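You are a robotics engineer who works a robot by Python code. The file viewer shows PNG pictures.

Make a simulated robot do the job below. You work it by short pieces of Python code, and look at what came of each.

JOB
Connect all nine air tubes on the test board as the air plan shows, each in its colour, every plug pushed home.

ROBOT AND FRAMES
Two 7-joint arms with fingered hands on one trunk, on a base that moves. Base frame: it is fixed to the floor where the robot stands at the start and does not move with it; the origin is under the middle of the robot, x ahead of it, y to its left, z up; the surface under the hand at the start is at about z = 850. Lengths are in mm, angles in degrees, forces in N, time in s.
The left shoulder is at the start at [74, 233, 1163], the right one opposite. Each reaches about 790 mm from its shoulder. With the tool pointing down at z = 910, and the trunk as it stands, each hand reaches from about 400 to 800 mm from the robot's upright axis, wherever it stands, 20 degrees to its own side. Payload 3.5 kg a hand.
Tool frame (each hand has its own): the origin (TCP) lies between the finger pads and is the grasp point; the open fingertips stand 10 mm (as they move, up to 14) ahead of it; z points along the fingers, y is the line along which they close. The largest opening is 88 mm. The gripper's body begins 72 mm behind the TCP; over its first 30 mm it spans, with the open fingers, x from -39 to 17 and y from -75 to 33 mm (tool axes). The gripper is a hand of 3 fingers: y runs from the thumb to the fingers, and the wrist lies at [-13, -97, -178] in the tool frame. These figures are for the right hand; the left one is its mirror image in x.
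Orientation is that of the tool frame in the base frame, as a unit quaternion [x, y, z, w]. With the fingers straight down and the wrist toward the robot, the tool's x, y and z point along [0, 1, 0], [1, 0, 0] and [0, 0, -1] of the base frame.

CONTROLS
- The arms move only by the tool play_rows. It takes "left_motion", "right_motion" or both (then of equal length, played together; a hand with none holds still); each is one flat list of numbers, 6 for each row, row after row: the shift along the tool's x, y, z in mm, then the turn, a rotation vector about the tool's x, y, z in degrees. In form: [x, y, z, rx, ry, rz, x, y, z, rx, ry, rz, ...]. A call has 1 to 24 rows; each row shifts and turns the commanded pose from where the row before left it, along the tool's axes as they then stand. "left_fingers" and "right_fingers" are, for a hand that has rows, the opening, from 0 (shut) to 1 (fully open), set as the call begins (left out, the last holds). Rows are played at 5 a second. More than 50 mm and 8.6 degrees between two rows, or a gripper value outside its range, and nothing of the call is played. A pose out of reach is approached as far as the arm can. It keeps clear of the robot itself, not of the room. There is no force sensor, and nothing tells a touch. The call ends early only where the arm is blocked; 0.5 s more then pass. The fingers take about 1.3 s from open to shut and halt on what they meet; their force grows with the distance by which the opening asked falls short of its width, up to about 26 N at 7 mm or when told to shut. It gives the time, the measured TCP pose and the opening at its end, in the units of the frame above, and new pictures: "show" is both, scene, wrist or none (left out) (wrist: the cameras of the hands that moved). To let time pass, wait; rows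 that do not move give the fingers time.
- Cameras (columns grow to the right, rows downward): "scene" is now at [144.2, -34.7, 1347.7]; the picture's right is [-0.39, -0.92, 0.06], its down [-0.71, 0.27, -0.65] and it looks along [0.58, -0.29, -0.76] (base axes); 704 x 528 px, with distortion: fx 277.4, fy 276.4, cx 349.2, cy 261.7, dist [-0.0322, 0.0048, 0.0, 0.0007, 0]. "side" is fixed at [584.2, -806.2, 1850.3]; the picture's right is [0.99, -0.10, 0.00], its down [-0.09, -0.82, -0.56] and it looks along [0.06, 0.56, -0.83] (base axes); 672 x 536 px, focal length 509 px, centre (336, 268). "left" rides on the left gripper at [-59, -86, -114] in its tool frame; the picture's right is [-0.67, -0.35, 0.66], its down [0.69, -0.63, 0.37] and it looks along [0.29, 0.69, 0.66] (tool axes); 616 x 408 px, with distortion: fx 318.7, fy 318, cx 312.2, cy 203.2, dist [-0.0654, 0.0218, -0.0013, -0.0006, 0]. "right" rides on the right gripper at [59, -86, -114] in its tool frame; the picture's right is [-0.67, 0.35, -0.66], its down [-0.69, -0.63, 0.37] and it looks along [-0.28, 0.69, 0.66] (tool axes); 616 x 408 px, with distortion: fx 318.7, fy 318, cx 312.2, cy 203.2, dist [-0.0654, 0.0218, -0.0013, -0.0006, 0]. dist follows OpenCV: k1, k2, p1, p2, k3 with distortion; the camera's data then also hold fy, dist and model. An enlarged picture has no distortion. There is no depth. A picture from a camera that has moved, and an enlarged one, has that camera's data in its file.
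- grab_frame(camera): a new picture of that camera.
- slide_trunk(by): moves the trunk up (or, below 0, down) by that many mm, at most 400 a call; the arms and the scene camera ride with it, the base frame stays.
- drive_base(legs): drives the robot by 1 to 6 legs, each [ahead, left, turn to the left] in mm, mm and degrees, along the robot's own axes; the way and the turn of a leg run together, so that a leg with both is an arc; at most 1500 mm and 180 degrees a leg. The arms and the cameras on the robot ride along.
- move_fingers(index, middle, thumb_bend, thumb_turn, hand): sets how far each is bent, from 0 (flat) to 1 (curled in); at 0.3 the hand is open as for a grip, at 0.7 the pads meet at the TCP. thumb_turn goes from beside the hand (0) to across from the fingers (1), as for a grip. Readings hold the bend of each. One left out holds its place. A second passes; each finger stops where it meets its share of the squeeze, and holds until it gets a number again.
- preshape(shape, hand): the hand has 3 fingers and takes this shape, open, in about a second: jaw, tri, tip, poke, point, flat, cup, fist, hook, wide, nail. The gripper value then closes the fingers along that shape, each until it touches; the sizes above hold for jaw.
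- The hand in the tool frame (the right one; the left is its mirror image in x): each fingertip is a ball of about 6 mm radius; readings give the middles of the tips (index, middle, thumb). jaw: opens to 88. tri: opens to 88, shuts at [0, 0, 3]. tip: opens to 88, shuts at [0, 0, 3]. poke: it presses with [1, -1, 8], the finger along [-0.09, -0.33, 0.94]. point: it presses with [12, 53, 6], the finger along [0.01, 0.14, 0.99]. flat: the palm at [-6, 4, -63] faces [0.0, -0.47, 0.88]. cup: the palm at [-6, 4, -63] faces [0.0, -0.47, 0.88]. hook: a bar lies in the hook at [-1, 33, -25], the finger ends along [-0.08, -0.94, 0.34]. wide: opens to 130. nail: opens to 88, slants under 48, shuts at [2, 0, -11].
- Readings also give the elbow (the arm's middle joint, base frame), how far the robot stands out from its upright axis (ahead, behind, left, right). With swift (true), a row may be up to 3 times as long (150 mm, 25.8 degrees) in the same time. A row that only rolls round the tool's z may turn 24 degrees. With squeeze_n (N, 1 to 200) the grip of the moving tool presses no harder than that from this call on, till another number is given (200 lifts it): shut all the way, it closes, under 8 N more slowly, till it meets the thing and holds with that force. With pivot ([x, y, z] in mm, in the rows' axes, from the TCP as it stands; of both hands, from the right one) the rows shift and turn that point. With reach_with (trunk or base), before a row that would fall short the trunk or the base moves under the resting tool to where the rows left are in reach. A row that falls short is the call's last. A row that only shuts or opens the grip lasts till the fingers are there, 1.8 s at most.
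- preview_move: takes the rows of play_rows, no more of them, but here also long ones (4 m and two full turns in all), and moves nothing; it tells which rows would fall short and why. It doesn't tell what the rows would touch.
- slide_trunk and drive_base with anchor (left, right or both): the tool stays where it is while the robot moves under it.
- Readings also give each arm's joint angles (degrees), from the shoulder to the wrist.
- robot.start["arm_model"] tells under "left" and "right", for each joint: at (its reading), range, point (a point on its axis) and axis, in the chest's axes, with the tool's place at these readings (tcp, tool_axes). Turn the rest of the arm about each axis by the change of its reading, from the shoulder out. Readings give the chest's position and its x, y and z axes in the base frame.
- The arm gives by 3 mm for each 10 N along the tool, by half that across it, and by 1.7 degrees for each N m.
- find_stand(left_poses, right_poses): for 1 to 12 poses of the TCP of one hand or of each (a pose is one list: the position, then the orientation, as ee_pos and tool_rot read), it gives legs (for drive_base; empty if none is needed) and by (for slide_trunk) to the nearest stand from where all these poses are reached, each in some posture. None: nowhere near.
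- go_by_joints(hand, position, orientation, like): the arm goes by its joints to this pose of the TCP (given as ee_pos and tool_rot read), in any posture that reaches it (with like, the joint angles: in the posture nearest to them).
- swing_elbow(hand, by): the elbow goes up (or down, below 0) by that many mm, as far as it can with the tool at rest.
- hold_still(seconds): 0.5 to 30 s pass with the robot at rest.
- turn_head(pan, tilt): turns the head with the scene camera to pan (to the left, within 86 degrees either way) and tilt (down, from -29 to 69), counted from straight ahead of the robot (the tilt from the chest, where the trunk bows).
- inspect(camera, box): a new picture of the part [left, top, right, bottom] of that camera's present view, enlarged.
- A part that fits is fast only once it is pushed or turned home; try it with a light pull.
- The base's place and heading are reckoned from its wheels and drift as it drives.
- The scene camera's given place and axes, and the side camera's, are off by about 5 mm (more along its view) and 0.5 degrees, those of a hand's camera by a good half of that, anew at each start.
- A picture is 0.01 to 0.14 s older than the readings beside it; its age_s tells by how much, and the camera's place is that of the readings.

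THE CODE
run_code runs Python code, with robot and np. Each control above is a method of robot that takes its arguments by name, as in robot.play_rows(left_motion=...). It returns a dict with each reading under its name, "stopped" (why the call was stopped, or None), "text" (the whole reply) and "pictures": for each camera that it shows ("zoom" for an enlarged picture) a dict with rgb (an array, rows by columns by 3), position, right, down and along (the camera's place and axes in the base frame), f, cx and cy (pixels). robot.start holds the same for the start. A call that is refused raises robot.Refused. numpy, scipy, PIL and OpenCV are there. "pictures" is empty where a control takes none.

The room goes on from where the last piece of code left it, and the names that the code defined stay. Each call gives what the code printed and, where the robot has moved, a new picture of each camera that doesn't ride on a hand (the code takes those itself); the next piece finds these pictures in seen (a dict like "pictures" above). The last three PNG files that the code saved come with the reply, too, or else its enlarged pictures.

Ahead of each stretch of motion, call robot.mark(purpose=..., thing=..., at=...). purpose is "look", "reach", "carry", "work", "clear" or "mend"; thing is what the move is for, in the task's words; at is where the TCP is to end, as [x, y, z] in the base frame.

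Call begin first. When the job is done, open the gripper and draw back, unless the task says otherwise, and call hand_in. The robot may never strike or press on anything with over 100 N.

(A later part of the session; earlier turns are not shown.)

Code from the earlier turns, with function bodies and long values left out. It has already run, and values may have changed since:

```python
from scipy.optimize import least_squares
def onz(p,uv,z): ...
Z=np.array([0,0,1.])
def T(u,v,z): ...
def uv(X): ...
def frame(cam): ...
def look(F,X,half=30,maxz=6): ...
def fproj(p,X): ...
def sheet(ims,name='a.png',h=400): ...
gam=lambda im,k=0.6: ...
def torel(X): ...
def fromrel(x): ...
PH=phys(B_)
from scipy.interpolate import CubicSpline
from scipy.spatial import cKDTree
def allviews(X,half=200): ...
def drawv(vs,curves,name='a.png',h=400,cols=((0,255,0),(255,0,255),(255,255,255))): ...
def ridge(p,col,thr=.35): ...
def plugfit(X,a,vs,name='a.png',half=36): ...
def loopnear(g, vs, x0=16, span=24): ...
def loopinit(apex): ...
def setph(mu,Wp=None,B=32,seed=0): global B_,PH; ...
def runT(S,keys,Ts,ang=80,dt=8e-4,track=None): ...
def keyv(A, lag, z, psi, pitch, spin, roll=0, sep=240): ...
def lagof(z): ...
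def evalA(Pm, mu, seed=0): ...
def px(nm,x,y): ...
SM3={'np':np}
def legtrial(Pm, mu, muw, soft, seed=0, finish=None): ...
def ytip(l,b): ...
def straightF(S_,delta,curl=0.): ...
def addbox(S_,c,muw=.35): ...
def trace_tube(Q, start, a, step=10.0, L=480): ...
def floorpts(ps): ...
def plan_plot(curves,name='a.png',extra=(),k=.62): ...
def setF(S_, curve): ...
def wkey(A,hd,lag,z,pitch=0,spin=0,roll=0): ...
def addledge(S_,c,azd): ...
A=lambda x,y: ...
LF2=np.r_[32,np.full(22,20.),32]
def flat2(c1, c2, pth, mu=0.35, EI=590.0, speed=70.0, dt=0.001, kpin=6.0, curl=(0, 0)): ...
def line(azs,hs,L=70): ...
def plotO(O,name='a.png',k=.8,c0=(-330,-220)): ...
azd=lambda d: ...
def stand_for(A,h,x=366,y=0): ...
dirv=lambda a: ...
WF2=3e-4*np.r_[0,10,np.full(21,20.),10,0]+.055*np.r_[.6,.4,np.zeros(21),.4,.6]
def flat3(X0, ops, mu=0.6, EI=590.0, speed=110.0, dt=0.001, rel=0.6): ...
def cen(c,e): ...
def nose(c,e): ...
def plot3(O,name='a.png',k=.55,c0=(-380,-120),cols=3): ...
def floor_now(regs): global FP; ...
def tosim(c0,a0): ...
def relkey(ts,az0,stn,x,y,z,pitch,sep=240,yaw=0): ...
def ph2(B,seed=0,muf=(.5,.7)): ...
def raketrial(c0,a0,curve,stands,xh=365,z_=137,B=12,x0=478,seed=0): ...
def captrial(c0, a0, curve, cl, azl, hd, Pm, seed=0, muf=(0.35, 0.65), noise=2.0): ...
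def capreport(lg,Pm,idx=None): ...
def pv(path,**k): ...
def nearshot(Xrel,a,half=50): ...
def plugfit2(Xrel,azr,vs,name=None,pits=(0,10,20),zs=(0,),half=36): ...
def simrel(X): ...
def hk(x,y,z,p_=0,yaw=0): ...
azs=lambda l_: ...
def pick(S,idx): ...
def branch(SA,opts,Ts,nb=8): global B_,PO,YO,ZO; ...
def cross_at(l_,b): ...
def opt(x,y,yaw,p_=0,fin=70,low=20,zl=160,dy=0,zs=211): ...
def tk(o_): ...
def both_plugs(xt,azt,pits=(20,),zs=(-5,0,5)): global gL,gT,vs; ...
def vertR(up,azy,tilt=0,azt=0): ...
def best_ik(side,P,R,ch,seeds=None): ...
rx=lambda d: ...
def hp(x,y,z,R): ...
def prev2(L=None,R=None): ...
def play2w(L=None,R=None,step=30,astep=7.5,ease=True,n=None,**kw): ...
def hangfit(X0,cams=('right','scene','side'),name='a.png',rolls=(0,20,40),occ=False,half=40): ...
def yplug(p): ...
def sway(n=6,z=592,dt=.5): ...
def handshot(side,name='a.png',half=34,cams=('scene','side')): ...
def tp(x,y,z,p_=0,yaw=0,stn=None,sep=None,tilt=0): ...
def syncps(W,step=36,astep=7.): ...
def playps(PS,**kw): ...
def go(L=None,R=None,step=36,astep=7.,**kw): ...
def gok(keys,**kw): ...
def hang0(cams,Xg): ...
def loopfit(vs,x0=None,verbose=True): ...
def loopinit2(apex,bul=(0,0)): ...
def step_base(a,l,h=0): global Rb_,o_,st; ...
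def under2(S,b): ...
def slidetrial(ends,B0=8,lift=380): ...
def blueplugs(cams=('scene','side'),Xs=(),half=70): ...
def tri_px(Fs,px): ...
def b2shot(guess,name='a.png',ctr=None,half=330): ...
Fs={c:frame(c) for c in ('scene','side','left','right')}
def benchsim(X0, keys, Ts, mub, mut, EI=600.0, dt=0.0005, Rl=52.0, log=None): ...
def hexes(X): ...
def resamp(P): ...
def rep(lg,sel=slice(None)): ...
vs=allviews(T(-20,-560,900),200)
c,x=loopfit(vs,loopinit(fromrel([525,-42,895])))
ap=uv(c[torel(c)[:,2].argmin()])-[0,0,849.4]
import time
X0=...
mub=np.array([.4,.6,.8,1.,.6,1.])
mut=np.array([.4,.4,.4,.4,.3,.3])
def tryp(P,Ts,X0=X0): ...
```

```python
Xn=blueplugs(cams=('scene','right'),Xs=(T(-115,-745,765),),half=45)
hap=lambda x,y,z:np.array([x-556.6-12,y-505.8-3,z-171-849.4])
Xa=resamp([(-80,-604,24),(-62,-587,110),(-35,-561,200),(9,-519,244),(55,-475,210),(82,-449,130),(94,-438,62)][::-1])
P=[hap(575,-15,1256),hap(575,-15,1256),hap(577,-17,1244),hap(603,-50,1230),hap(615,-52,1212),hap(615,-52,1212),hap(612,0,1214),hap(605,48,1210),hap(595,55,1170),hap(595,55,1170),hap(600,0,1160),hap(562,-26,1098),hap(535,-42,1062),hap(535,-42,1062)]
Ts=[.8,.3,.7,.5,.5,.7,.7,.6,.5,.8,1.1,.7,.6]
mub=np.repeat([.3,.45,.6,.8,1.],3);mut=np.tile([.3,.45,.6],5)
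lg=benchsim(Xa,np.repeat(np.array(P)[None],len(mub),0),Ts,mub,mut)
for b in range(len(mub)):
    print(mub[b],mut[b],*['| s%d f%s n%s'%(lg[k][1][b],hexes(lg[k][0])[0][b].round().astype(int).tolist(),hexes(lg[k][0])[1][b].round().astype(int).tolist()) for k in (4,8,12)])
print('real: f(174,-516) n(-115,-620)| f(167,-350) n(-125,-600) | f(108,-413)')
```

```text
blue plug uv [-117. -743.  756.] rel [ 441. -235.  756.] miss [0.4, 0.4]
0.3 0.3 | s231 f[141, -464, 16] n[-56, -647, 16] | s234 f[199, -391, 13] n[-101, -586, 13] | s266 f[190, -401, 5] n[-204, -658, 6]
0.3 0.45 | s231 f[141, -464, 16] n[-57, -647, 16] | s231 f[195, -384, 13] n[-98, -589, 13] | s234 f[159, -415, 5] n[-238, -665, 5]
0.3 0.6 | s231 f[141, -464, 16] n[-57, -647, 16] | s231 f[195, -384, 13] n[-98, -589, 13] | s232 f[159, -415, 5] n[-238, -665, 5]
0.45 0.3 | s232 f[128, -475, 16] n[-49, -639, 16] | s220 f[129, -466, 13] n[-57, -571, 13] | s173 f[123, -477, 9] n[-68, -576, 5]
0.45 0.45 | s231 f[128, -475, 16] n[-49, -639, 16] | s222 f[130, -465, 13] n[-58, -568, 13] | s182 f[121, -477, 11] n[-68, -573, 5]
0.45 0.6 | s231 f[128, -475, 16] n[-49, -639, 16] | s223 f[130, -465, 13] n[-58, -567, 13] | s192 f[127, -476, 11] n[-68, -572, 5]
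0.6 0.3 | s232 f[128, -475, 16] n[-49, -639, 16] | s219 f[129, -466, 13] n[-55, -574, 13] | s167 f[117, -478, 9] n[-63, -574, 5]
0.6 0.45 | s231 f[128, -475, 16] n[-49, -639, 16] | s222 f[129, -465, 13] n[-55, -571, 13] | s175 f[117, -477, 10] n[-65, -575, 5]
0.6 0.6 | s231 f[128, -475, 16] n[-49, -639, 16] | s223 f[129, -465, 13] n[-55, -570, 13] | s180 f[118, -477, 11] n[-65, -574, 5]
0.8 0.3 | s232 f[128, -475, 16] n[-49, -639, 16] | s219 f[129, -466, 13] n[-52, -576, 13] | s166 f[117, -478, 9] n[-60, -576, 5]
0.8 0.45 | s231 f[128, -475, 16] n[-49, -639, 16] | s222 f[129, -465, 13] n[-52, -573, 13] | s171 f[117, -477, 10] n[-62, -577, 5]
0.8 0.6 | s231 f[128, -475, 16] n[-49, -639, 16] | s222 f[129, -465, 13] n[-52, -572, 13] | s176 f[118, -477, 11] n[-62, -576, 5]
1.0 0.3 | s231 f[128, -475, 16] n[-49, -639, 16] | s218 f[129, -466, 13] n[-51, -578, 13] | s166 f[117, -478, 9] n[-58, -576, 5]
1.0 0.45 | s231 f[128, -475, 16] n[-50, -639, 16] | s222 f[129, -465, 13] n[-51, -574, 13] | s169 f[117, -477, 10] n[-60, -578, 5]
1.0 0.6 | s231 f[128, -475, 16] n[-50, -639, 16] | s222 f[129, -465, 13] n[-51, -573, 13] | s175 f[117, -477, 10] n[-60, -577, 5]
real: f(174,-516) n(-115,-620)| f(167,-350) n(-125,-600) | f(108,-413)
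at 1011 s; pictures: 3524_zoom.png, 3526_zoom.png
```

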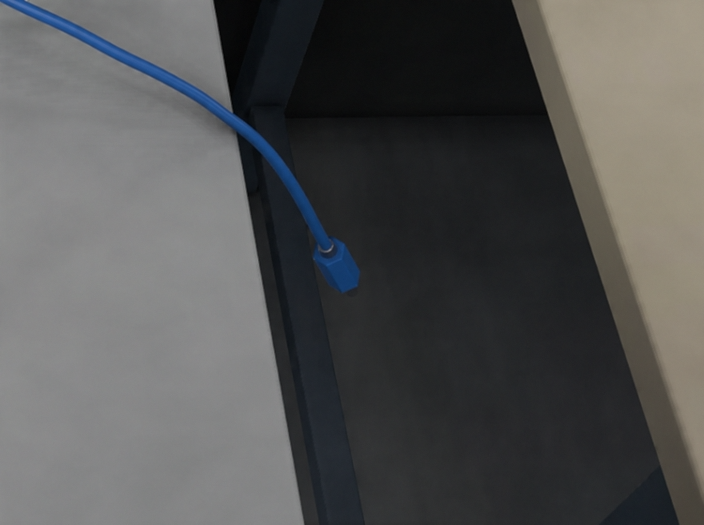

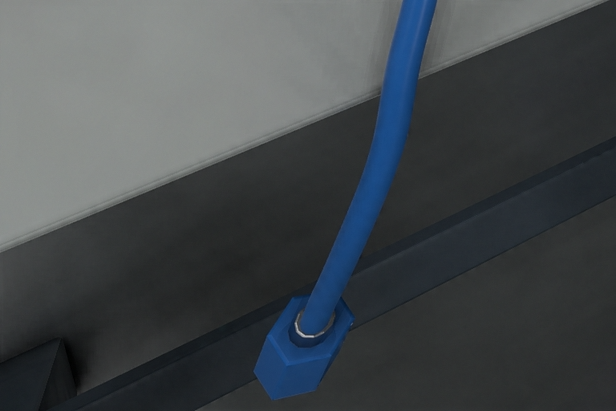

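```python
mub=np.repeat([.12,.18,.24,.3,.36],3);mut=np.tile([.3,.45,.7],5)
lg=benchsim(Xa,np.repeat(np.array(P)[None],len(mub),0),Ts,mub,mut,EI=680.)
l2=benchsim(X0,np.repeat(np.array([ap,ap,ap])[None],len(mub),0),[.6,1.5],mub,mut,EI=680.)
for b in range(len(mub)):
    print(mub[b],mut[b],*['| s%d f%s n%s'%(lg[k][1][b],hexes(lg[k][0])[0][b][:2].round().astype(int).tolist(),hexes(lg[k][0])[1][b][:2].round().astype(int).tolist()) for k in (4,8,12)],'|| now s',l2[0][1][b].round(),l2[1][1][b].round(),hexes(l2[1][0])[1][b].round())
```

```text
0.12 0.3 | s231 f[145, -466] n[-55, -653] | s232 f[171, -338] n[-105, -584] | s232 f[143, -395] n[-238, -665] || now s 127.0 -7.0 [ -71. -787. -967.]
0.12 0.45 | s231 f[144, -466] n[-55, -653] | s231 f[170, -337] n[-105, -584] | s232 f[143, -395] n[-238, -665] || now s 169.0 82.0 [ -68. -741. -231.]
0.12 0.7 | s231 f[144, -466] n[-55, -653] | s231 f[170, -337] n[-105, -584] | s231 f[142, -395] n[-239, -665] || now s 210.0 198.0 [ -90. -748. -120.]
0.18 0.3 | s231 f[144, -466] n[-56, -653] | s232 f[177, -345] n[-104, -585] | s233 f[143, -395] n[-238, -665] || now s 157.0 -7.0 [ -71. -779. -705.]
0.18 0.45 | s231 f[144, -466] n[-56, -653] | s231 f[176, -345] n[-104, -585] | s232 f[142, -394] n[-238, -665] || now s 184.0 115.0 [ -70. -745. -221.]
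0.18 0.7 | s231 f[144, -466] n[-56, -653] | s231 f[176, -345] n[-104, -585] | s231 f[142, -395] n[-239, -665] || now s 210.0 210.0 [-114. -744. -103.]
0.24 0.3 | s231 f[144, -465] n[-56, -652] | s232 f[182, -353] n[-103, -586] | s234 f[146, -397] n[-237, -665] || now s 169.0 -7.0 [ -73. -756. -401.]
0.24 0.45 | s231 f[144, -465] n[-56, -652] | s231 f[181, -353] n[-103, -586] | s234 f[145, -397] n[-238, -665] || now s 191.0 187.0 [-103. -748. -130.]
0.24 0.7 | s231 f[144, -465] n[-56, -652] | s231 f[181, -353] n[-103, -586] | s231 f[144, -398] n[-239, -665] || now s 211.0 211.0 [-115. -744. -102.]
0.3 0.3 | s231 f[144, -464] n[-56, -651] | s232 f[187, -363] n[-102, -586] | s258 f[168, -385] n[-209, -665] || now s 186.0 66.0 [ -75. -742. -246.]
0.3 0.45 | s231 f[144, -464] n[-56, -651] | s231 f[186, -363] n[-102, -586] | s234 f[150, -402] n[-237, -665] || now s 206.0 206.0 [-115. -744. -105.]
0.3 0.7 | s231 f[144, -464] n[-56, -651] | s231 f[186, -363] n[-102, -586] | s232 f[149, -403] n[-239, -665] || now s 211.0 211.0 [-116. -743. -102.]
0.36 0.3 | s231 f[142, -465] n[-54, -649] | s232 f[192, -376] n[-101, -586] | s267 f[182, -388] n[-200, -662] || now s 201.0 191.0 [-110. -745. -122.]
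0.36 0.45 | s231 f[142, -465] n[-54, -650] | s231 f[192, -376] n[-101, -585] | s234 f[156, -409] n[-237, -665] || now s 208.0 208.0 [-116. -744. -104.]
0.36 0.7 | s231 f[142, -465] n[-54, -650] | s231 f[192, -376] n[-101, -585] | s232 f[155, -410] n[-239, -665] || now s 211.0 211.0 [-116. -743. -102.]
at 1011 s; pictures: none, as the robot has not moved
```

```python
XS=l2[1][0][10].copy()
cands=[(a_,c_) for a_ in range(0,360,30) for c_ in (-12,10,35,60)]
PS_=[(.26,.45),(.34,.38)]
keys=[];mub=[];mut=[]
for a_,c_ in cands:
    d=np.array([np.cos(np.radians(a_))*np.cos(np.radians(c_)),np.sin(np.radians(a_))*np.cos(np.radians(c_)),np.sin(np.radians(c_))])
    for p_ in PS_: keys.append([ap,ap,ap+d*70,ap+d*150,ap+d*150]);mub.append(p_[0]);mut.append(p_[1])
t0=time.time();lg=benchsim(XS,np.array(keys),[.15,1.,1.1,.5],np.array(mub),np.array(mut),EI=680.);print(time.time()-t0)
for i,(a_,c_) in enumerate(cands):
    print(a_,c_,*['| s%d>%d n%s'%(lg[1][1][b],lg[3][1][b],hexes(lg[3][0])[1][b].round().astype(int).tolist()) for b in (2*i,2*i+1)])
```

```text
29.28163504600525
0 -12 | s107>-7 n[26, -782, -1076] | s128>-7 n[27, -778, -977]
0 10 | s140>106 n[43, -732, -195] | s140>5 n[55, -743, -329]
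0 35 | s169>150 n[39, -712, -107] | s150>157 n[19, -714, -116]
0 60 | s169>166 n[-14, -701, -66] | s169>163 n[-15, -701, -69]
30 -12 | s109>-7 n[11, -794, -715] | s125>-7 n[8, -778, -469]
30 10 | s130>85 n[1, -742, -144] | s131>30 n[-7, -751, -217]
30 35 | s149>157 n[2, -719, -73] | s148>143 n[-7, -720, -74]
30 60 | s168>163 n[-23, -703, -47] | s163>160 n[-30, -705, -52]
60 -12 | s129>-7 n[-58, -773, -244] | s141>58 n[-120, -755, -111]
60 10 | s131>102 n[-57, -741, -75] | s136>49 n[-99, -750, -112]
60 35 | s146>146 n[-36, -716, -41] | s130>121 n[-57, -726, -62]
60 60 | s168>164 n[-44, -700, -31] | s149>130 n[-54, -709, -50]
90 -12 | s151>74 n[-102, -762, -109] | s156>80 n[-103, -763, -95]
90 10 | s141>84 n[-89, -744, -70] | s143>69 n[-101, -751, -101]
90 35 | s144>130 n[-73, -712, -31] | s128>49 n[-87, -744, -114]
90 60 | s167>160 n[-70, -699, -26] | s159>145 n[-74, -709, -45]
120 -12 | s170>71 n[-76, -763, -96] | s171>72 n[-74, -762, -95]
120 10 | s160>131 n[-97, -741, -70] | s148>87 n[-85, -745, -88]
120 35 | s142>129 n[-105, -718, -47] | s142>121 n[-98, -722, -53]
120 60 | s158>168 n[-96, -701, -34] | s146>130 n[-93, -710, -52]
150 -12 | s189>130 n[-129, -763, -136] | s188>131 n[-106, -764, -128]
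150 10 | s162>157 n[-151, -742, -95] | s184>122 n[-132, -741, -102]
150 35 | s160>150 n[-151, -718, -65] | s177>147 n[-143, -717, -66]
150 60 | s179>151 n[-120, -704, -52] | s161>167 n[-116, -704, -53]
180 -12 | s210>53 n[-209, -763, -252] | s216>138 n[-202, -767, -208]
180 10 | s202>183 n[-201, -738, -136] | s202>169 n[-197, -736, -150]
180 35 | s196>187 n[-186, -710, -89] | s179>187 n[-181, -710, -90]
180 60 | s187>186 n[-143, -697, -54] | s168>163 n[-141, -701, -69]
210 -12 | s210>32 n[-200, -758, -385] | s210>78 n[-211, -762, -300]
210 10 | s198>166 n[-207, -715, -196] | s185>161 n[-205, -715, -204]
210 35 | s197>184 n[-183, -710, -117] | s185>178 n[-191, -701, -122]
210 60 | s197>183 n[-141, -692, -72] | s187>179 n[-144, -694, -74]
240 -12 | s188>-7 n[-154, -744, -596] | s201>-7 n[-156, -746, -608]
240 10 | s188>169 n[-161, -749, -199] | s188>167 n[-158, -752, -201]
240 35 | s188>184 n[-140, -752, -116] | s187>184 n[-144, -752, -115]
240 60 | s197>185 n[-117, -712, -71] | s187>183 n[-114, -711, -74]
270 -12 | s181>-7 n[-84, -746, -743] | s188>-7 n[-83, -748, -840]
270 10 | s189>167 n[-80, -772, -199] | s189>167 n[-79, -774, -201]
270 35 | s190>186 n[-85, -770, -114] | s190>186 n[-87, -769, -113]
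270 60 | s189>186 n[-82, -723, -70] | s189>187 n[-84, -723, -69]
300 -12 | s166>-7 n[-12, -754, -985] | s177>-7 n[-13, -754, -982]
300 10 | s180>165 n[2, -755, -202] | s179>150 n[-14, -743, -221]
300 35 | s189>171 n[-35, -730, -129] | s189>175 n[-37, -730, -131]
300 60 | s189>187 n[-44, -715, -70] | s190>188 n[-48, -715, -68]
330 -12 | s127>-7 n[21, -770, -1152] | s149>-7 n[23, -768, -1072]
330 10 | s164>126 n[55, -716, -233] | s163>83 n[48, -716, -281]
330 35 | s189>176 n[15, -699, -130] | s169>170 n[17, -697, -135]
330 60 | s195>185 n[-10, -691, -71] | s185>169 n[-22, -695, -80]
at 1011 s; pictures: none, as the robot has not moved
```

```python
E_=np.array([-85,-678,0.])
def pol(r,el,a): return E_+r*np.array([np.cos(np.radians(el))*np.cos(np.radians(a)),np.cos(np.radians(el))*np.sin(np.radians(a)),np.sin(np.radians(el))])-[0,0,9]
def overh(X):
    out=[]
    s=np.r_[0,np.cumsum(LF2)]-13
    for x in X:
        k=np.nonzero(x[:,1]<-678)[0]
        if len(k)==0: out.append(-(x[:,1].min()+678));continue
        k=k[0]
        out.append(999 if k==0 else 478-(s[k-1]+(s[k]-s[k-1])*(x[k-1,1]+678)/(x[k-1,1]-x[k,1])))
    return np.array(out)
PS_=[(.26,.45),(.34,.36),(.4,.4),(.3,.55)]
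def scan(C,Ts,XS=XS,PS_=PS_,show=None):
    keys=np.repeat(np.array([c[1] for c in C],float),len(PS_),0);mub=np.tile([p[0] for p in PS_],len(C));mut=np.tile([p[1] for p in PS_],len(C))
    t0=time.time();lg=benchsim(XS,keys,Ts,mub,mut,EI=680.);print('t',round(time.time()-t0));n=len(PS_)
    for i,c in enumerate(C): print(c[0],*['| s%s o%s'%(lg[k][1][i*n:i*n+n].round().astype(int).tolist(),overh(lg[k][0][i*n:i*n+n]).round().astype(int).tolist()) for k in (show or range(len(Ts)))])
    return lg
C=[]
for r in (175,200,230):
    for el in (30,45,60):
        for a_ in (50,70,90):
            C.append(((r,el,a_),[ap,ap,pol(r,el,(a_+70)/2),pol(r+5,el*.55,a_),pol(r+10,4,a_),pol(r+10,4,a_)]))
lg=scan(C,[.1,1.1,.8,.7,.5],show=(1,4))
```

```text
t 33
(175, 30, 50) | s[170, 167, 169, 185] o[137, 135, 130, 122] | s[-7, -7, 49, 50] o[388, 391, 308, 307]
(175, 30, 70) | s[170, 170, 170, 176] o[130, 130, 130, 128] | s[34, 50, 138, 138] o[293, 272, 182, 185]
(175, 30, 90) | s[167, 168, 177, 168] o[130, 130, 130, 128] | s[101, 139, 169, 172] o[216, 179, 147, 141]
(175, 45, 50) | s[189, 177, 188, 189] o[118, 127, 118, 116] | s[12, 45, 12, 87] o[309, 314, 283, 273]
(175, 45, 70) | s[188, 168, 177, 188] o[114, 126, 125, 112] | s[12, 12, 134, 154] o[259, 266, 190, 171]
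(175, 45, 90) | s[185, 165, 167, 185] o[113, 125, 123, 110] | s[169, 136, 154, 184] o[145, 182, 161, 126]
(175, 60, 50) | s[187, 187, 188, 188] o[123, 123, 120, 122] | s[68, 65, 109, 52] o[289, 292, 252, 249]
(175, 60, 70) | s[186, 185, 187, 186] o[117, 118, 116, 116] | s[38, 91, 143, 149] o[234, 235, 182, 176]
(175, 60, 90) | s[184, 185, 184, 185] o[115, 117, 115, 113] | s[161, 154, 163, 183] o[154, 162, 151, 127]
(200, 30, 50) | s[150, 150, 150, 168] o[127, 129, 127, 116] | s[45, 39, 12, 12] o[293, 299, 271, 269]
(200, 30, 70) | s[148, 147, 148, 169] o[124, 129, 128, 110] | s[54, 57, 123, 156] o[240, 235, 167, 130]
(200, 30, 90) | s[144, 145, 144, 166] o[125, 130, 129, 110] | s[72, 132, 141, 168] o[166, 155, 145, 114]
(200, 45, 50) | s[188, 177, 168, 186] o[97, 110, 108, 94] | s[46, 69, 65, 144] o[239, 265, 216, 195]
(200, 45, 70) | s[187, 164, 178, 196] o[92, 108, 106, 88] | s[144, 131, 139, 168] o[146, 164, 152, 114]
(200, 45, 90) | s[170, 168, 162, 183] o[91, 110, 105, 86] | s[171, 147, 154, 183] o[108, 139, 132, 95]
(200, 60, 50) | s[196, 196, 187, 188] o[99, 100, 99, 97] | s[103, 86, 89, 144] o[237, 249, 186, 195]
(200, 60, 70) | s[196, 184, 184, 186] o[93, 95, 94, 91] | s[141, 132, 144, 163] o[150, 163, 146, 118]
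(200, 60, 90) | s[182, 171, 184, 197] o[91, 94, 93, 88] | s[169, 156, 158, 180] o[107, 127, 123, 97]
(230, 30, 50) | s[148, 138, 145, 158] o[108, 116, 110, 100] | s[39, 12, 71, 116] o[231, 245, 188, 191]
(230, 30, 70) | s[143, 126, 140, 147] o[103, 116, 114, 95] | s[130, 106, 112, 142] o[121, 147, 138, 107]
(230, 30, 90) | s[138, 121, 142, 164] o[102, 116, 113, 85] | s[110, 121, 128, 161] o[107, 130, 121, 84]
(230, 45, 50) | s[166, 165, 167, 185] o[81, 88, 86, 66] | s[113, 117, 97, 179] o[197, 190, 161, 119]
(230, 45, 70) | s[179, 150, 163, 184] o[76, 85, 81, 59] | s[131, 136, 119, 183] o[100, 117, 110, 65]
(230, 45, 90) | s[164, 150, 166, 198] o[71, 82, 81, 56] | s[137, 156, 131, 185] o[81, 91, 87, 60]
(230, 60, 50) | s[184, 184, 186, 196] o[69, 72, 69, 65] | s[136, 118, 102, 139] o[172, 186, 161, 126]
(230, 60, 70) | s[181, 183, 186, 186] o[64, 67, 66, 59] | s[147, 135, 129, 176] o[83, 114, 104, 69]
(230, 60, 90) | s[184, 169, 182, 197] o[62, 64, 63, 56] | s[155, 138, 169, 161] o[64, 84, 73, 60]
at 1011 s; pictures: none, as the robot has not moved
```

```python
PS2=[(.24,.45),(.34,.36),(.45,.3),(.4,.42)]
C=[]
for r in (230,260,290):
    for el in (55,68):
        for a0,a_ in ((75,95),(85,110),(95,125)):
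            C.append(((r,el,a0,a_),[ap,ap,pol(r,el,a0),pol(r+20,el*.55,(a0+a_)/2+5),pol(r+30,3,a_),pol(r+30,3,a_)]))
lg=scan(C,[.1,1.3,1.,.9,.5],PS_=PS2,show=(1,4))
for i,c in enumerate(C): print(c[0],'far',hexes(lg[4][0][4*i:4*i+4])[0][:,:2].round().astype(int).tolist(),'near',hexes(lg[4][0][4*i:4*i+4])[1][:,:2].round().astype(int).tolist())
```

```text
t 30
(230, 55, 75, 95) | s[184, 161, 148, 170] o[62, 79, 87, 64] | s[176, 149, 129, 169] o[46, 69, 96, 50]
(230, 55, 85, 110) | s[170, 150, 144, 186] o[60, 80, 91, 61] | s[154, 156, 135, 169] o[57, 82, 102, 58]
(230, 55, 95, 125) | s[180, 162, 164, 170] o[60, 78, 85, 61] | s[187, 165, 146, 186] o[85, 109, 124, 82]
(230, 68, 75, 95) | s[187, 183, 166, 187] o[76, 77, 85, 76] | s[175, 159, 121, 169] o[48, 62, 108, 51]
(230, 68, 85, 110) | s[186, 169, 178, 186] o[72, 73, 81, 74] | s[178, 170, 150, 177] o[59, 65, 92, 61]
(230, 68, 95, 125) | s[186, 169, 168, 182] o[74, 74, 75, 76] | s[185, 179, 156, 184] o[89, 94, 118, 87]
(260, 55, 75, 95) | s[184, 165, 146, 164] o[43, 52, 61, 44] | s[182, 155, 128, 135] o[9, 38, 61, 34]
(260, 55, 85, 110) | s[170, 150, 145, 183] o[41, 50, 64, 36] | s[156, 157, 102, 168] o[27, 45, 66, 30]
(260, 55, 95, 125) | s[183, 166, 144, 186] o[41, 51, 61, 41] | s[187, 134, 138, 184] o[56, 76, 99, 50]
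(260, 68, 75, 95) | s[169, 168, 149, 183] o[79, 65, 61, 70] | s[158, 147, 110, 149] o[14, 42, 79, 41]
(260, 68, 85, 110) | s[187, 180, 161, 183] o[76, 64, 60, 71] | s[159, 132, 73, 168] o[27, 49, 101, 32]
(260, 68, 95, 125) | s[185, 181, 165, 182] o[71, 68, 55, 66] | s[185, 152, 139, 182] o[60, 66, 101, 57]
(290, 55, 75, 95) | s[185, 148, 123, 166] o[11, 36, 57, 29] | s[161, 146, -7, 156] o[-13, 15, 999, 6]
(290, 55, 85, 110) | s[186, 164, 126, 164] o[8, 29, 46, 23] | s[161, 136, 45, 163] o[-2, 8, 93, 5]
(290, 55, 95, 125) | s[186, 167, 128, 168] o[7, 30, 42, 11] | s[167, 162, 81, 166] o[28, 48, 81, 14]
(290, 68, 75, 95) | s[184, 168, 160, 181] o[29, 30, 54, 29] | s[182, 149, -7, 161] o[-9, 8, 345, -1]
(290, 68, 85, 110) | s[186, 180, 146, 169] o[21, 27, 55, 25] | s[165, 160, -7, 167] o[-3, 14, 272, 2]
(290, 68, 95, 125) | s[170, 180, 161, 169] o[24, 28, 54, 25] | s[184, 170, 51, 182] o[29, 39, 124, 28]
(230, 55, 75, 95) far [[-31, -269], [-42, -290], [-55, -314], [-22, -279]] near [[-89, -723], [-80, -741], [-71, -755], [-79, -725]]
(230, 55, 85, 110) far [[-92, -285], [-106, -309], [-124, -328], [-81, -299]] near [[-131, -731], [-110, -745], [-83, -751], [-103, -729]]
(230, 55, 95, 125) far [[-146, -316], [-162, -338], [-177, -353], [-130, -331]] near [[-190, -749], [-169, -756], [-138, -754], [-155, -743]]
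(230, 68, 75, 95) far [[-31, -270], [-32, -286], [-58, -325], [-25, -276]] near [[-107, -725], [-105, -737], [-98, -760], [-103, -727]]
(230, 68, 85, 110) far [[-92, -286], [-84, -298], [-100, -321], [-81, -297]] near [[-141, -733], [-134, -737], [-120, -751], [-126, -733]]
(230, 68, 95, 125) far [[-148, -317], [-141, -331], [-159, -350], [-134, -330]] near [[-197, -752], [-183, -752], [-166, -758], [-170, -747]]
(260, 55, 75, 95) far [[-33, -232], [-46, -258], [-57, -280], [-42, -256]] near [[-97, -687], [-81, -715], [-69, -734], [-81, -711]]
(260, 55, 85, 110) far [[-102, -255], [-116, -274], [-136, -295], [-108, -267]] near [[-151, -704], [-113, -718], [-80, -733], [-100, -705]]
(260, 55, 95, 125) far [[-162, -288], [-178, -308], [-202, -329], [-147, -302]] near [[-203, -729], [-171, -740], [-139, -747], [-167, -721]]
(260, 68, 75, 95) far [[-33, -236], [-46, -261], [-65, -294], [-44, -261]] near [[-114, -692], [-101, -720], [-86, -747], [-97, -718]]
(260, 68, 85, 110) far [[-100, -255], [-116, -275], [-153, -318], [-93, -268]] near [[-156, -704], [-128, -723], [-103, -752], [-139, -708]]
(260, 68, 95, 125) far [[-164, -290], [-165, -302], [-197, -330], [-154, -299]] near [[-209, -732], [-182, -735], [-153, -748], [-182, -728]]
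(290, 55, 75, 95) far [[-36, -198], [-54, -234], [-106, -753], [-46, -229]] near [[-93, -653], [-83, -692], [-100, -771], [-83, -684]]
(290, 55, 85, 110) far [[-111, -219], [-123, -242], [-178, -314], [-117, -244]] near [[-144, -664], [-124, -685], [-81, -748], [-117, -682]]
(290, 55, 95, 125) far [[-174, -263], [-198, -282], [-240, -317], [-161, -274]] near [[-233, -704], [-184, -720], [-121, -734], [-181, -690]]
(290, 68, 75, 95) far [[-34, -201], [-42, -230], [-119, -547], [-34, -225]] near [[-115, -656], [-109, -686], [-114, -765], [-96, -677]]
(290, 68, 85, 110) far [[-107, -219], [-119, -246], [-190, -477], [-102, -243]] near [[-148, -663], [-142, -691], [-160, -764], [-144, -680]]
(290, 68, 95, 125) far [[-177, -263], [-184, -277], [-251, -346], [-164, -276]] near [[-226, -705], [-197, -713], [-152, -752], [-210, -704]]
at 1011 s; pictures: none, as the robot has not moved
```

```python
robot.mark(purpose='mend',thing='blue air tube, drawing it back from the edge',at=[float(v) for v in fromrel([522,58,1205])])
gok([tp(522,-43,1205,-2)],step=17)
Fs={c:frame(c) for c in ('scene','side','left','right')}
sheet([gam(look(Fs['scene'],T(-50,-580,920),250)['rgb'],.8),gam(look(Fs['side'],T(-40,-560,950),260)['rgb'],.8)],'a.png',520)
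sheet([gam(Fs['left']['rgb'],.7),gam(Fs['right']['rgb'],.7)],'b.png',440)
```

```text
left 12 rows t 1013.9 tcp rel [ 523.7   57.7 1208.5] miss [1.5 0.7 0.5] 0.3 deg grip 0.0 q [  56   13  -20  100   72 -135   76] elbow [ 291.  254. 1185.]
right 12 rows t 1013.9 tcp rel [ 522.3 -143.7 1207. ] miss [-0.5 -1.1 -1. ] 0.2 deg grip 0.2 q [ 72  50 -49  96 102 -99  53] elbow [ 288. -396. 1318.]
at 1015 s; pictures: scene, side, a.png, b.png
```

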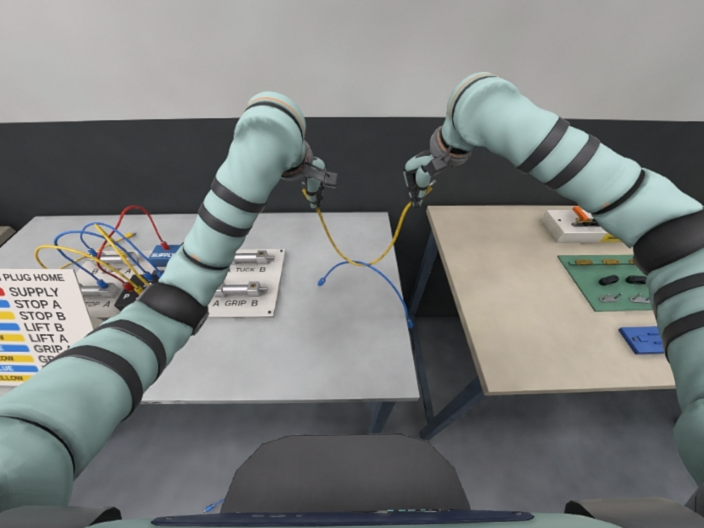

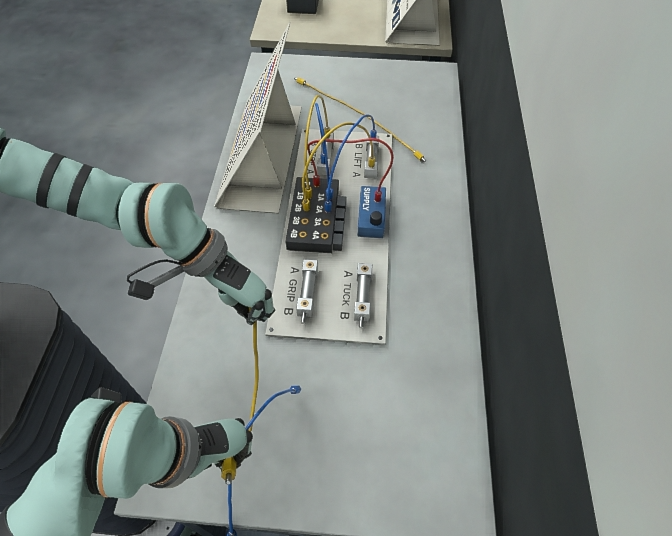

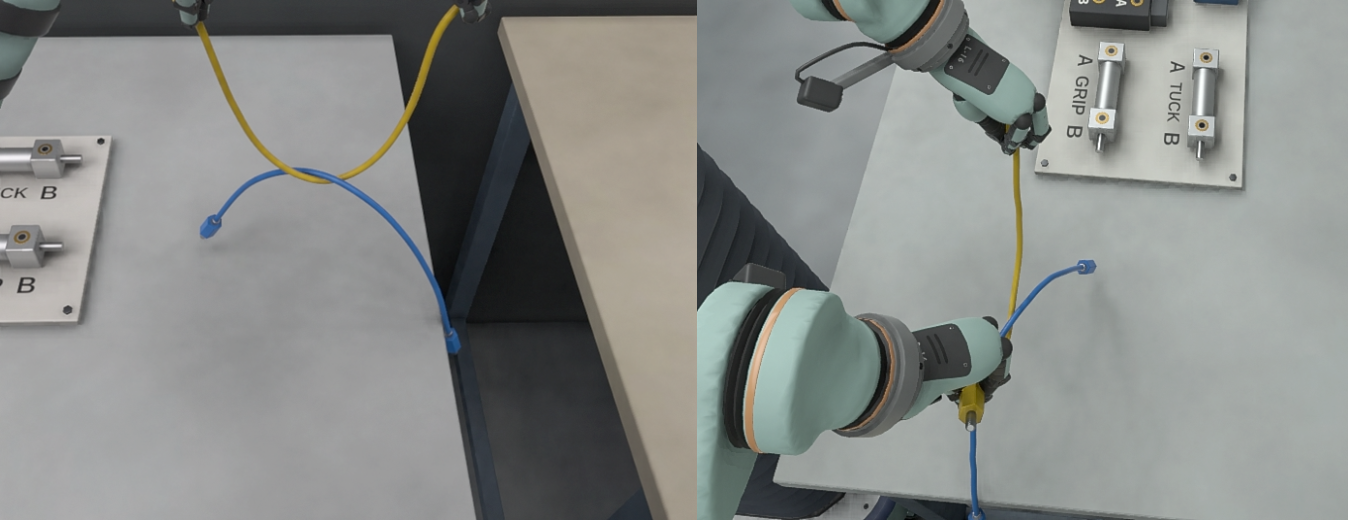

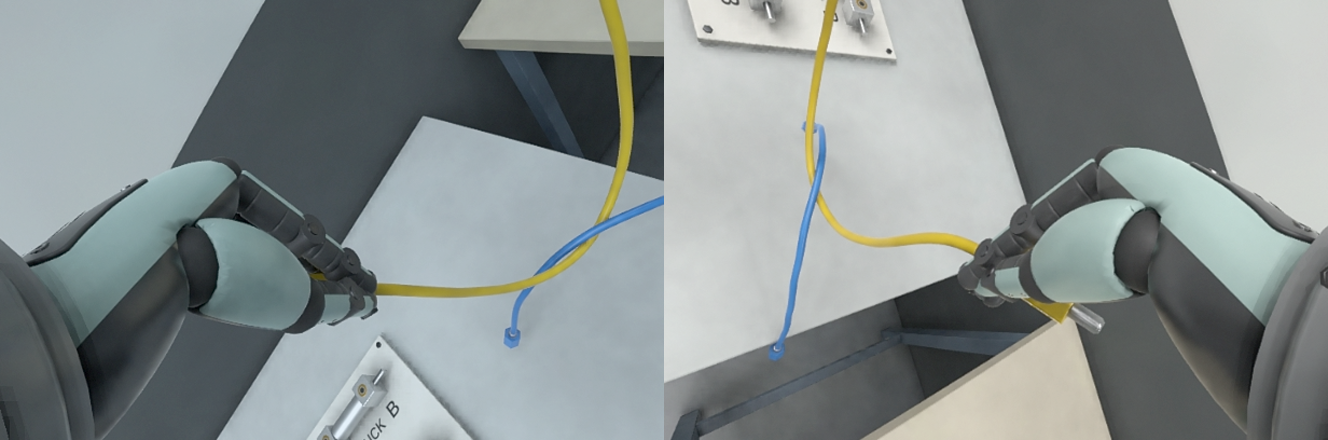

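```python
Xf=tri_px(Fs,{'scene':(321,282),'side':(296,390)});Xn=tri_px(Fs,{'scene':(410,323),'right':((776-664)*408/440,352*408/440)})
print(uv(Xf).round(),uv(Xn).round())
Xf=blueplugs(Xs=(Xf,),half=35)[0];Xn=blueplugs(cams=('scene','right'),Xs=(Xn,),half=35)[0]
def bluefit(vs,P0,n=11):
    # P0: rough points from hex centre to hex centre (world)
    P0=np.array(P0);l=np.r_[0,np.cumsum(np.linalg.norm(np.diff(P0,axis=0),axis=1))];s=np.linspace(0,1,n);ss=np.linspace(0,1,61);x=CubicSpline(l/l[-1],P0)(s);D=[]
    for p in vs:
        q,w=ridge(p,'b');D.append((p,cKDTree(q) if len(q)>10 else None,q))
    for scl in (20,8,3,1.5):
      for it in range(3):
        c=CubicSpline(s,x)(ss);M=[]
        for p,tr_,q in D:
            if tr_ is None: continue
            u_=fproj(p,c);dep=(c-p['position'])@p['along'];k=dep/p['f'];H_,W_=p['rgb'].shape[:2];d,i=tr_.query(u_);tg=np.gradient(u_,axis=0);nn=np.c_[-tg[:,1],tg[:,0]]/(np.linalg.norm(tg,axis=1)[:,None]+1e-9)
            ok=(dep>30)&(u_[:,0]>2)&(u_[:,0]<W_-2)&(u_[:,1]>2)&(u_[:,1]<H_-2)&(d*k<3*scl)&(ss>.04)&(ss<.96);M.append((p,ok,q[i],nn,k*.5))
        def res(y):
            X=x.copy();X[1:-1]=y.reshape(-1,3);c=CubicSpline(s,X)(ss);o=np.concatenate([(((fproj(p,c)-q)*nn).sum(1)*k)[ok] for p,ok,q,nn,k in M]);o=np.sign(o)*scl*np.sqrt(np.log1p((o/scl)**2))
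            l=np.linalg.norm(np.diff(c[::3],axis=0),axis=1);return np.r_[o,(l-478/20)*.4,np.diff(X,4,axis=0).ravel()*.05]
        x[1:-1]=least_squares(res,x[1:-1].ravel(),max_nfev=8).x.reshape(-1,3)
    c=CubicSpline(s,x)(ss);print('blue',[(uv(c[i])-[0,0,849.4]).round().astype(int).tolist() for i in range(0,61,6)],'len %.0f'%np.linalg.norm(np.diff(c,axis=0),axis=1).sum());return c
vs=allviews(T(-50,-570,960),240);c,x=loopfit(vs,loopinit(fromrel([505,-48,1035])))
cb=bluefit(vs,[Xf,T(-15,-500,1020),T(-50,-556,1042),T(-80,-630,970),Xn])
d=np.linalg.norm(cb[:,None]-c[None],axis=2);i,j=np.unravel_index(d.argmin(),d.shape);print('contact s',i*478/60,uv(c[j]).round(),d.min())
drawv(vs,[c,cb])
```

```text
[   7. -441.  898.] [ -84. -695.  818.]
blue plug uv [   9. -438.  892.] rel [566.  71. 892.] miss [0.1, 0.1]
blue plug uv [ -86. -697.  812.] rel [ 472. -188.  812.] miss [1.1, 1.1]
loop (robot frame): [[526, 57, 1206], [520, 39, 1137], [517, 13, 1071], [514, -11, 1045], [512, -41, 1033], [514, -73, 1045], [514, -94, 1073], [517, -112, 1144], [530, -135, 1208]] lowest [ 512.  -41. 1033.] len 426 seen [51, 48, 56, 30]
blue [[9, -438, 43], [1, -457, 86], [-8, -478, 129], [-22, -506, 167], [-39, -545, 187], [-60, -586, 177], [-70, -620, 143], [-74, -645, 100], [-77, -665, 55], [-81, -681, 9], [-86, -697, -37]] len 488
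contact s 207.13333333333333 [ -45. -557. 1034.] 3.128551273392801
at 1015 s; pictures: a.png
```

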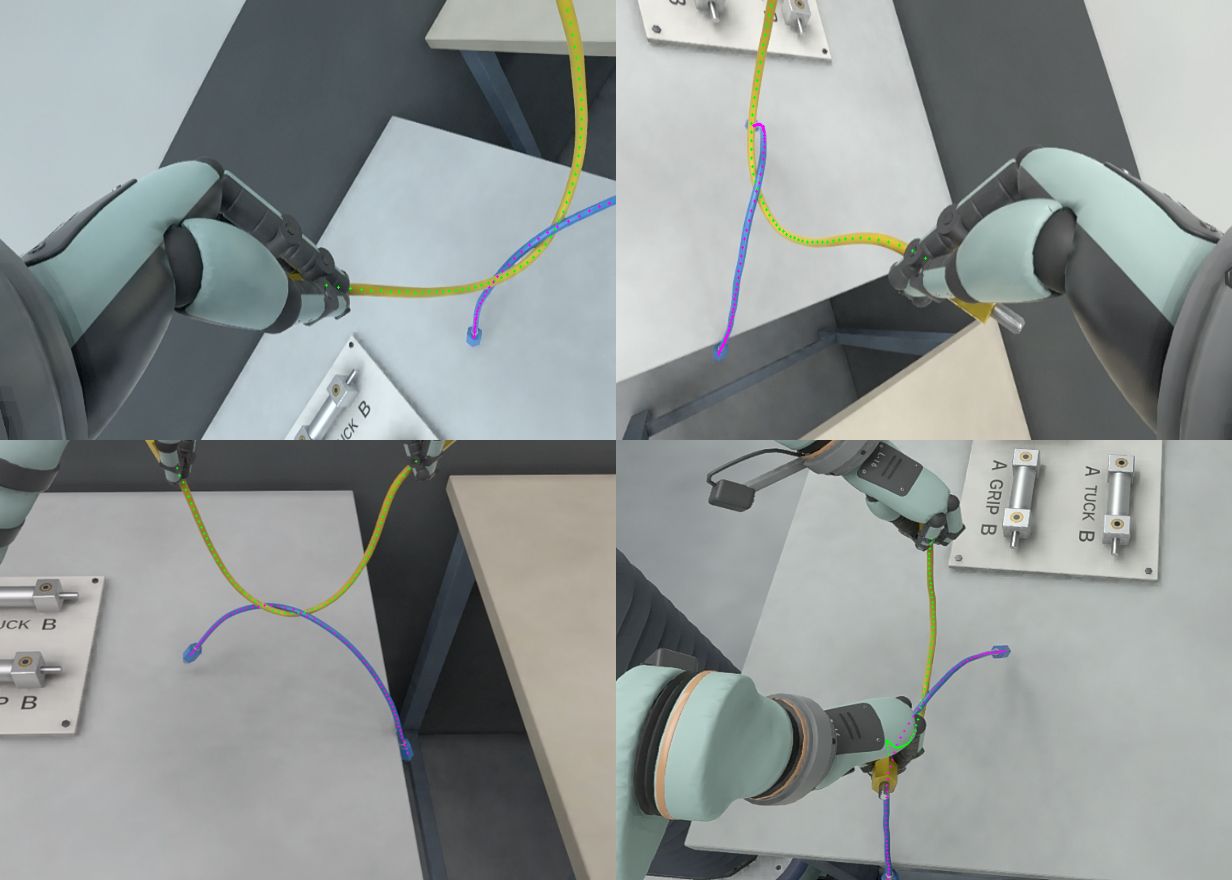

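```python
XS2=resamp([uv(q)-[0,0,849.4-2.5] for q in cb[::6]]);a0=np.array([-45,-549,184.])
PS3=[(.2,.6),(.3,.6),(.3,.9),(.5,.6)]
def scan2(C,Ts,XS,PS_,show):
    keys=np.repeat(np.array([c[1] for c in C],float),len(PS_),0);mub=np.tile([p[0] for p in PS_],len(C));mut=np.tile([p[1] for p in PS_],len(C));lg=benchsim(XS,keys,Ts,mub,mut,EI=680.);n=len(PS_)
    for i,c in enumerate(C):
        print(c[0])
        for k in show:
            f,e=hexes(lg[k][0][i*n:i*n+n]);print('  ',k,'s',lg[k][1][i*n:i*n+n].round().astype(int).tolist(),'far',f[:,:2].round().astype(int).tolist(),'near',e[:,:2].round().astype(int).tolist(),'h',f[1,2].round(),e[1,2].round())
    return lg
C=[]
for zp,vv in ((240,-460),(225,-460),(240,-500),(225,-500)):
    C.append(((zp,vv),[a0,a0,(-45,-575,278),(-15,-345,282),(-15,-345,282),(-15,-345,zp+10),(35,-390,zp),(55,vv,zp-8),(55,vv-10,150),(55,vv-10,4),(-120,vv,4)]))
lg=scan2(C,[.3,1.,1.6,.6,.4,.6,.7,.7,1.1,1.6],XS2,PS3,(1,3,6,8,9))
```

```text
(240, -460)
   1 s [188, 188, 188, 185] far [[11, -449], [10, -449], [10, -449], [-1, -440]] near [[-90, -665], [-89, -665], [-89, -665], [-79, -667]] h 160.0 33.0
   3 s [187, 187, 188, 186] far [[42, -214], [41, -214], [41, -214], [30, -209]] near [[-58, -436], [-58, -437], [-58, -436], [-51, -438]] h 171.0 36.0
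   6 s [183, 183, 184, 181] far [[146, -364], [151, -373], [152, -373], [144, -363]] near [[-82, -515], [-63, -455], [-64, -456], [-54, -454]] h 106.0 16.0
   8 s [184, 221, 212, 217] far [[226, -381], [267, -408], [254, -408], [227, -375]] near [[-207, -582], [-193, -462], [-200, -456], [-176, -422]] h 6.0 7.0
   9 s [284, 386, 351, 364] far [[156, -392], [268, -412], [234, -423], [233, -381]] near [[-258, -601], [-205, -468], [-241, -467], [-224, -428]] h 8.0 6.0
(225, -460)
   1 s [188, 188, 188, 185] far [[11, -449], [10, -449], [10, -449], [-1, -440]] near [[-90, -665], [-89, -665], [-89, -665], [-79, -667]] h 160.0 33.0
   3 s [187, 187, 188, 186] far [[42, -214], [41, -214], [41, -214], [30, -209]] near [[-58, -436], [-58, -437], [-58, -436], [-51, -438]] h 171.0 36.0
   6 s [183, 195, 184, 195] far [[143, -367], [152, -390], [142, -371], [150, -390]] near [[-98, -529], [-87, -486], [-64, -457], [-55, -455]] h 72.0 16.0
   8 s [185, 196, 210, 197] far [[224, -377], [248, -419], [251, -395], [213, -402]] near [[-203, -589], [-218, -514], [-204, -463], [-153, -427]] h 6.0 8.0
   9 s [279, 363, 326, 342] far [[150, -388], [245, -422], [210, -419], [220, -408]] near [[-255, -610], [-220, -519], [-264, -479], [-246, -426]] h 8.0 5.0
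(240, -500)
   1 s [188, 188, 188, 185] far [[11, -449], [10, -449], [10, -449], [-1, -440]] near [[-90, -665], [-89, -665], [-89, -665], [-79, -667]] h 160.0 33.0
   3 s [187, 187, 188, 186] far [[42, -214], [41, -214], [41, -214], [30, -209]] near [[-58, -436], [-58, -437], [-58, -436], [-51, -438]] h 171.0 36.0
   6 s [184, 185, 185, 185] far [[149, -404], [158, -414], [158, -413], [153, -405]] near [[-90, -529], [-71, -466], [-70, -465], [-54, -455]] h 110.0 15.0
   8 s [185, 208, 198, 203] far [[236, -447], [267, -492], [255, -490], [242, -460]] near [[-221, -581], [-199, -450], [-206, -443], [-163, -406]] h 6.0 8.0
   9 s [307, 381, 298, 364] far [[187, -455], [265, -495], [183, -509], [242, -469]] near [[-263, -593], [-205, -452], [-285, -438], [-207, -411]] h 8.0 5.0
(225, -500)
   1 s [188, 188, 188, 185] far [[11, -449], [10, -449], [10, -449], [-1, -440]] near [[-90, -665], [-89, -665], [-89, -665], [-79, -667]] h 160.0 33.0
   3 s [187, 187, 188, 186] far [[42, -214], [41, -214], [41, -214], [30, -209]] near [[-58, -436], [-58, -437], [-58, -436], [-51, -438]] h 171.0 36.0
   6 s [185, 195, 187, 196] far [[146, -407], [156, -429], [150, -413], [157, -429]] near [[-105, -543], [-91, -493], [-68, -461], [-55, -456]] h 76.0 16.0
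   8 s [187, 195, 197, 187] far [[237, -443], [255, -496], [255, -490], [231, -482]] near [[-217, -591], [-221, -494], [-207, -434], [-163, -404]] h 6.0 8.0
   9 s [304, 367, 268, 354] far [[182, -451], [253, -497], [153, -512], [233, -490]] near [[-261, -604], [-224, -495], [-311, -424], [-210, -398]] h 8.0 6.0
at 1015 s; pictures: none, as the robot has not moved
```

```python
ks=[tp(522,-62,1235,-2),tp(524,-66,1300,-2),tp(530,-20,1304,-2),tp(553,158,1304,-2)]
print(prev2([k['left'] for k in ks],[k['right'] for k in ks]))
gok(ks[:2],step=17)
Fs={c:frame(c) for c in ('scene','side','left','right')}
sheet([gam(look(Fs['scene'],T(-50,-580,960),250)['rgb'],.8),gam(look(Fs['side'],T(-40,-560,1000),260)['rgb'],.8)],'a.png',520)
bp=blueplugs(Xs=(T(5,-455,975),T(-88,-690,890)),half=50)
```

```text
every row is in reach
left 9 rows t 1017.4 tcp rel [ 524.3   32.2 1302.8] miss [-0.2 -1.7 -0.2] 0.3 deg grip 0.0 q [  74   18  -23   92   90 -143   91] elbow [ 330.  248. 1281.]
right 9 rows t 1017.4 tcp rel [ 524.2 -165.  1303.6] miss [-0.5  0.6  0.6] 0.4 deg grip 0.2 q [  83   54  -48   89  116 -108   52] elbow [ 292. -396. 1381.]
blue plug uv [  56. -493.  992.] rel [613.  17. 992.] miss [0.7, 0.7]
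blue plug uv [-124. -648.  881.] rel [ 434. -139.  881.] miss [1.6, 1.6]
at 1019 s; pictures: scene, side, a.png
```

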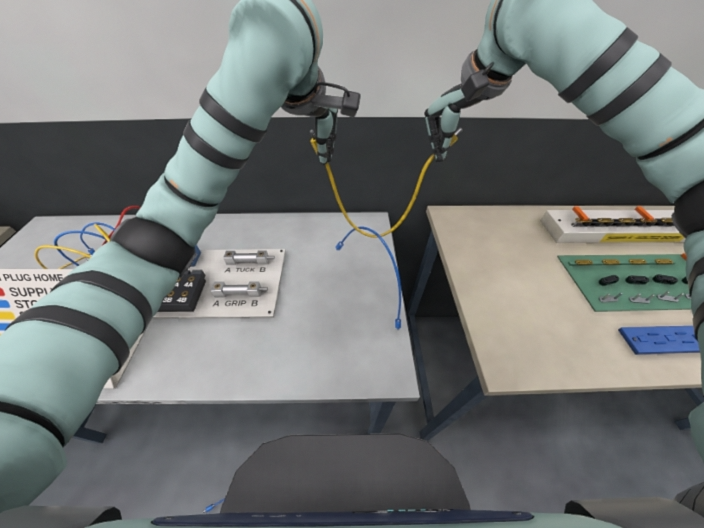

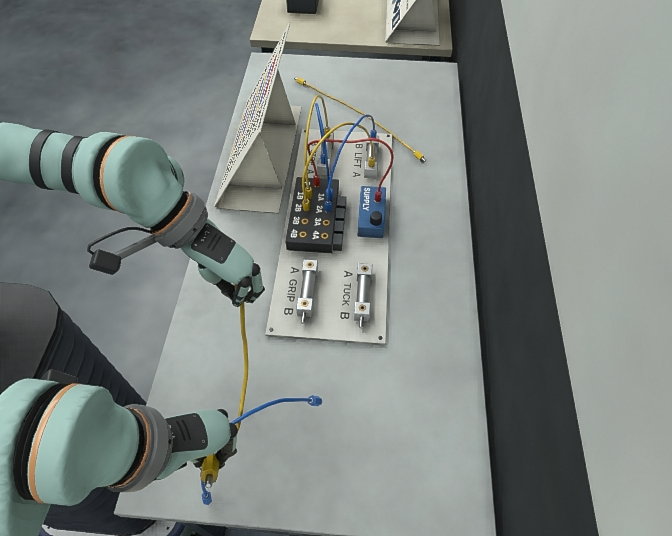

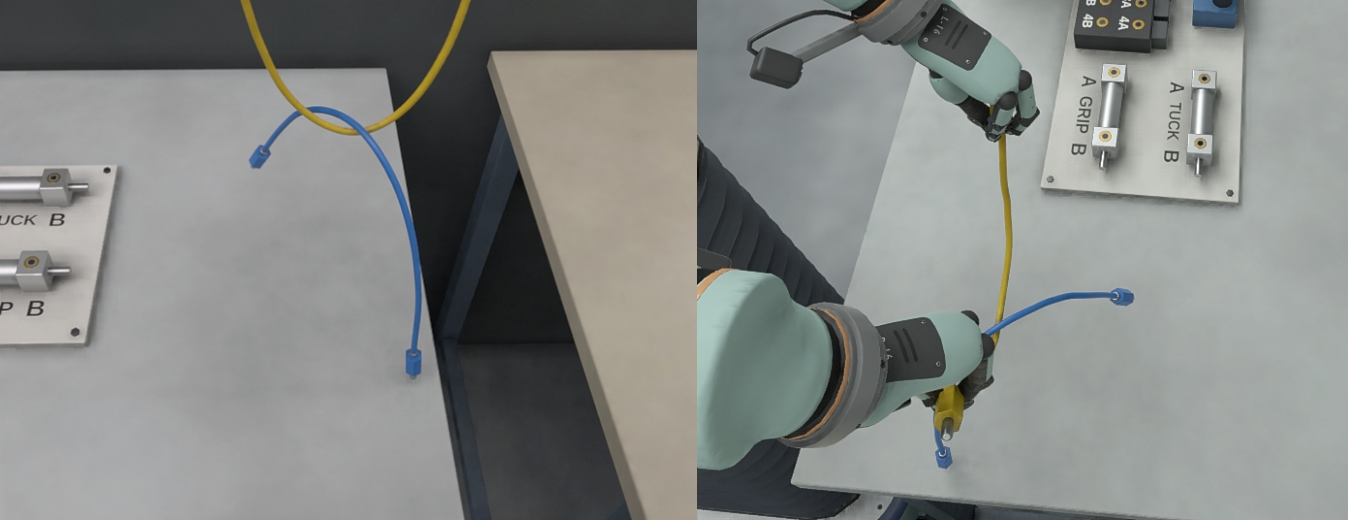

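```python
robot.mark(purpose='mend',thing='blue air tube, laying it on the bench',at=[float(v) for v in fromrel([577,222,1275])])
gok([tp(530,-40,1308,-2),tp(577,122,1308,-2),tp(579,122,1274,-2)],step=20)
bp=b2shot((T(-70,-460,870),T(110,-305,965)),ctr=T(0,-420,960))
```

```text
left 16 rows t 1023.0 tcp rel [ 580.3  222.7 1277.1] miss [1.1 0.7 0.1] 0.2 deg grip 0.0 q [  62   33   -8   88   85 -128   56] elbow [ 300.  348. 1250.]
right 16 rows t 1023.0 tcp rel [ 581.1   22.8 1276.9] miss [ 1.5  0.2 -0.1] 0.2 deg grip 0.2 q [ 95  21 -55  55 102 -99  49] elbow [ 335. -216. 1387.]
blue plug uv [ -79. -477.  870.] rel [478.  31. 870.] miss [1.2, 1.2]
blue plug uv [ 106. -304.  957.] rel [662. 206. 957.] miss [0.5, 0.5]
at 1024 s; pictures: scene, side, a.png
```

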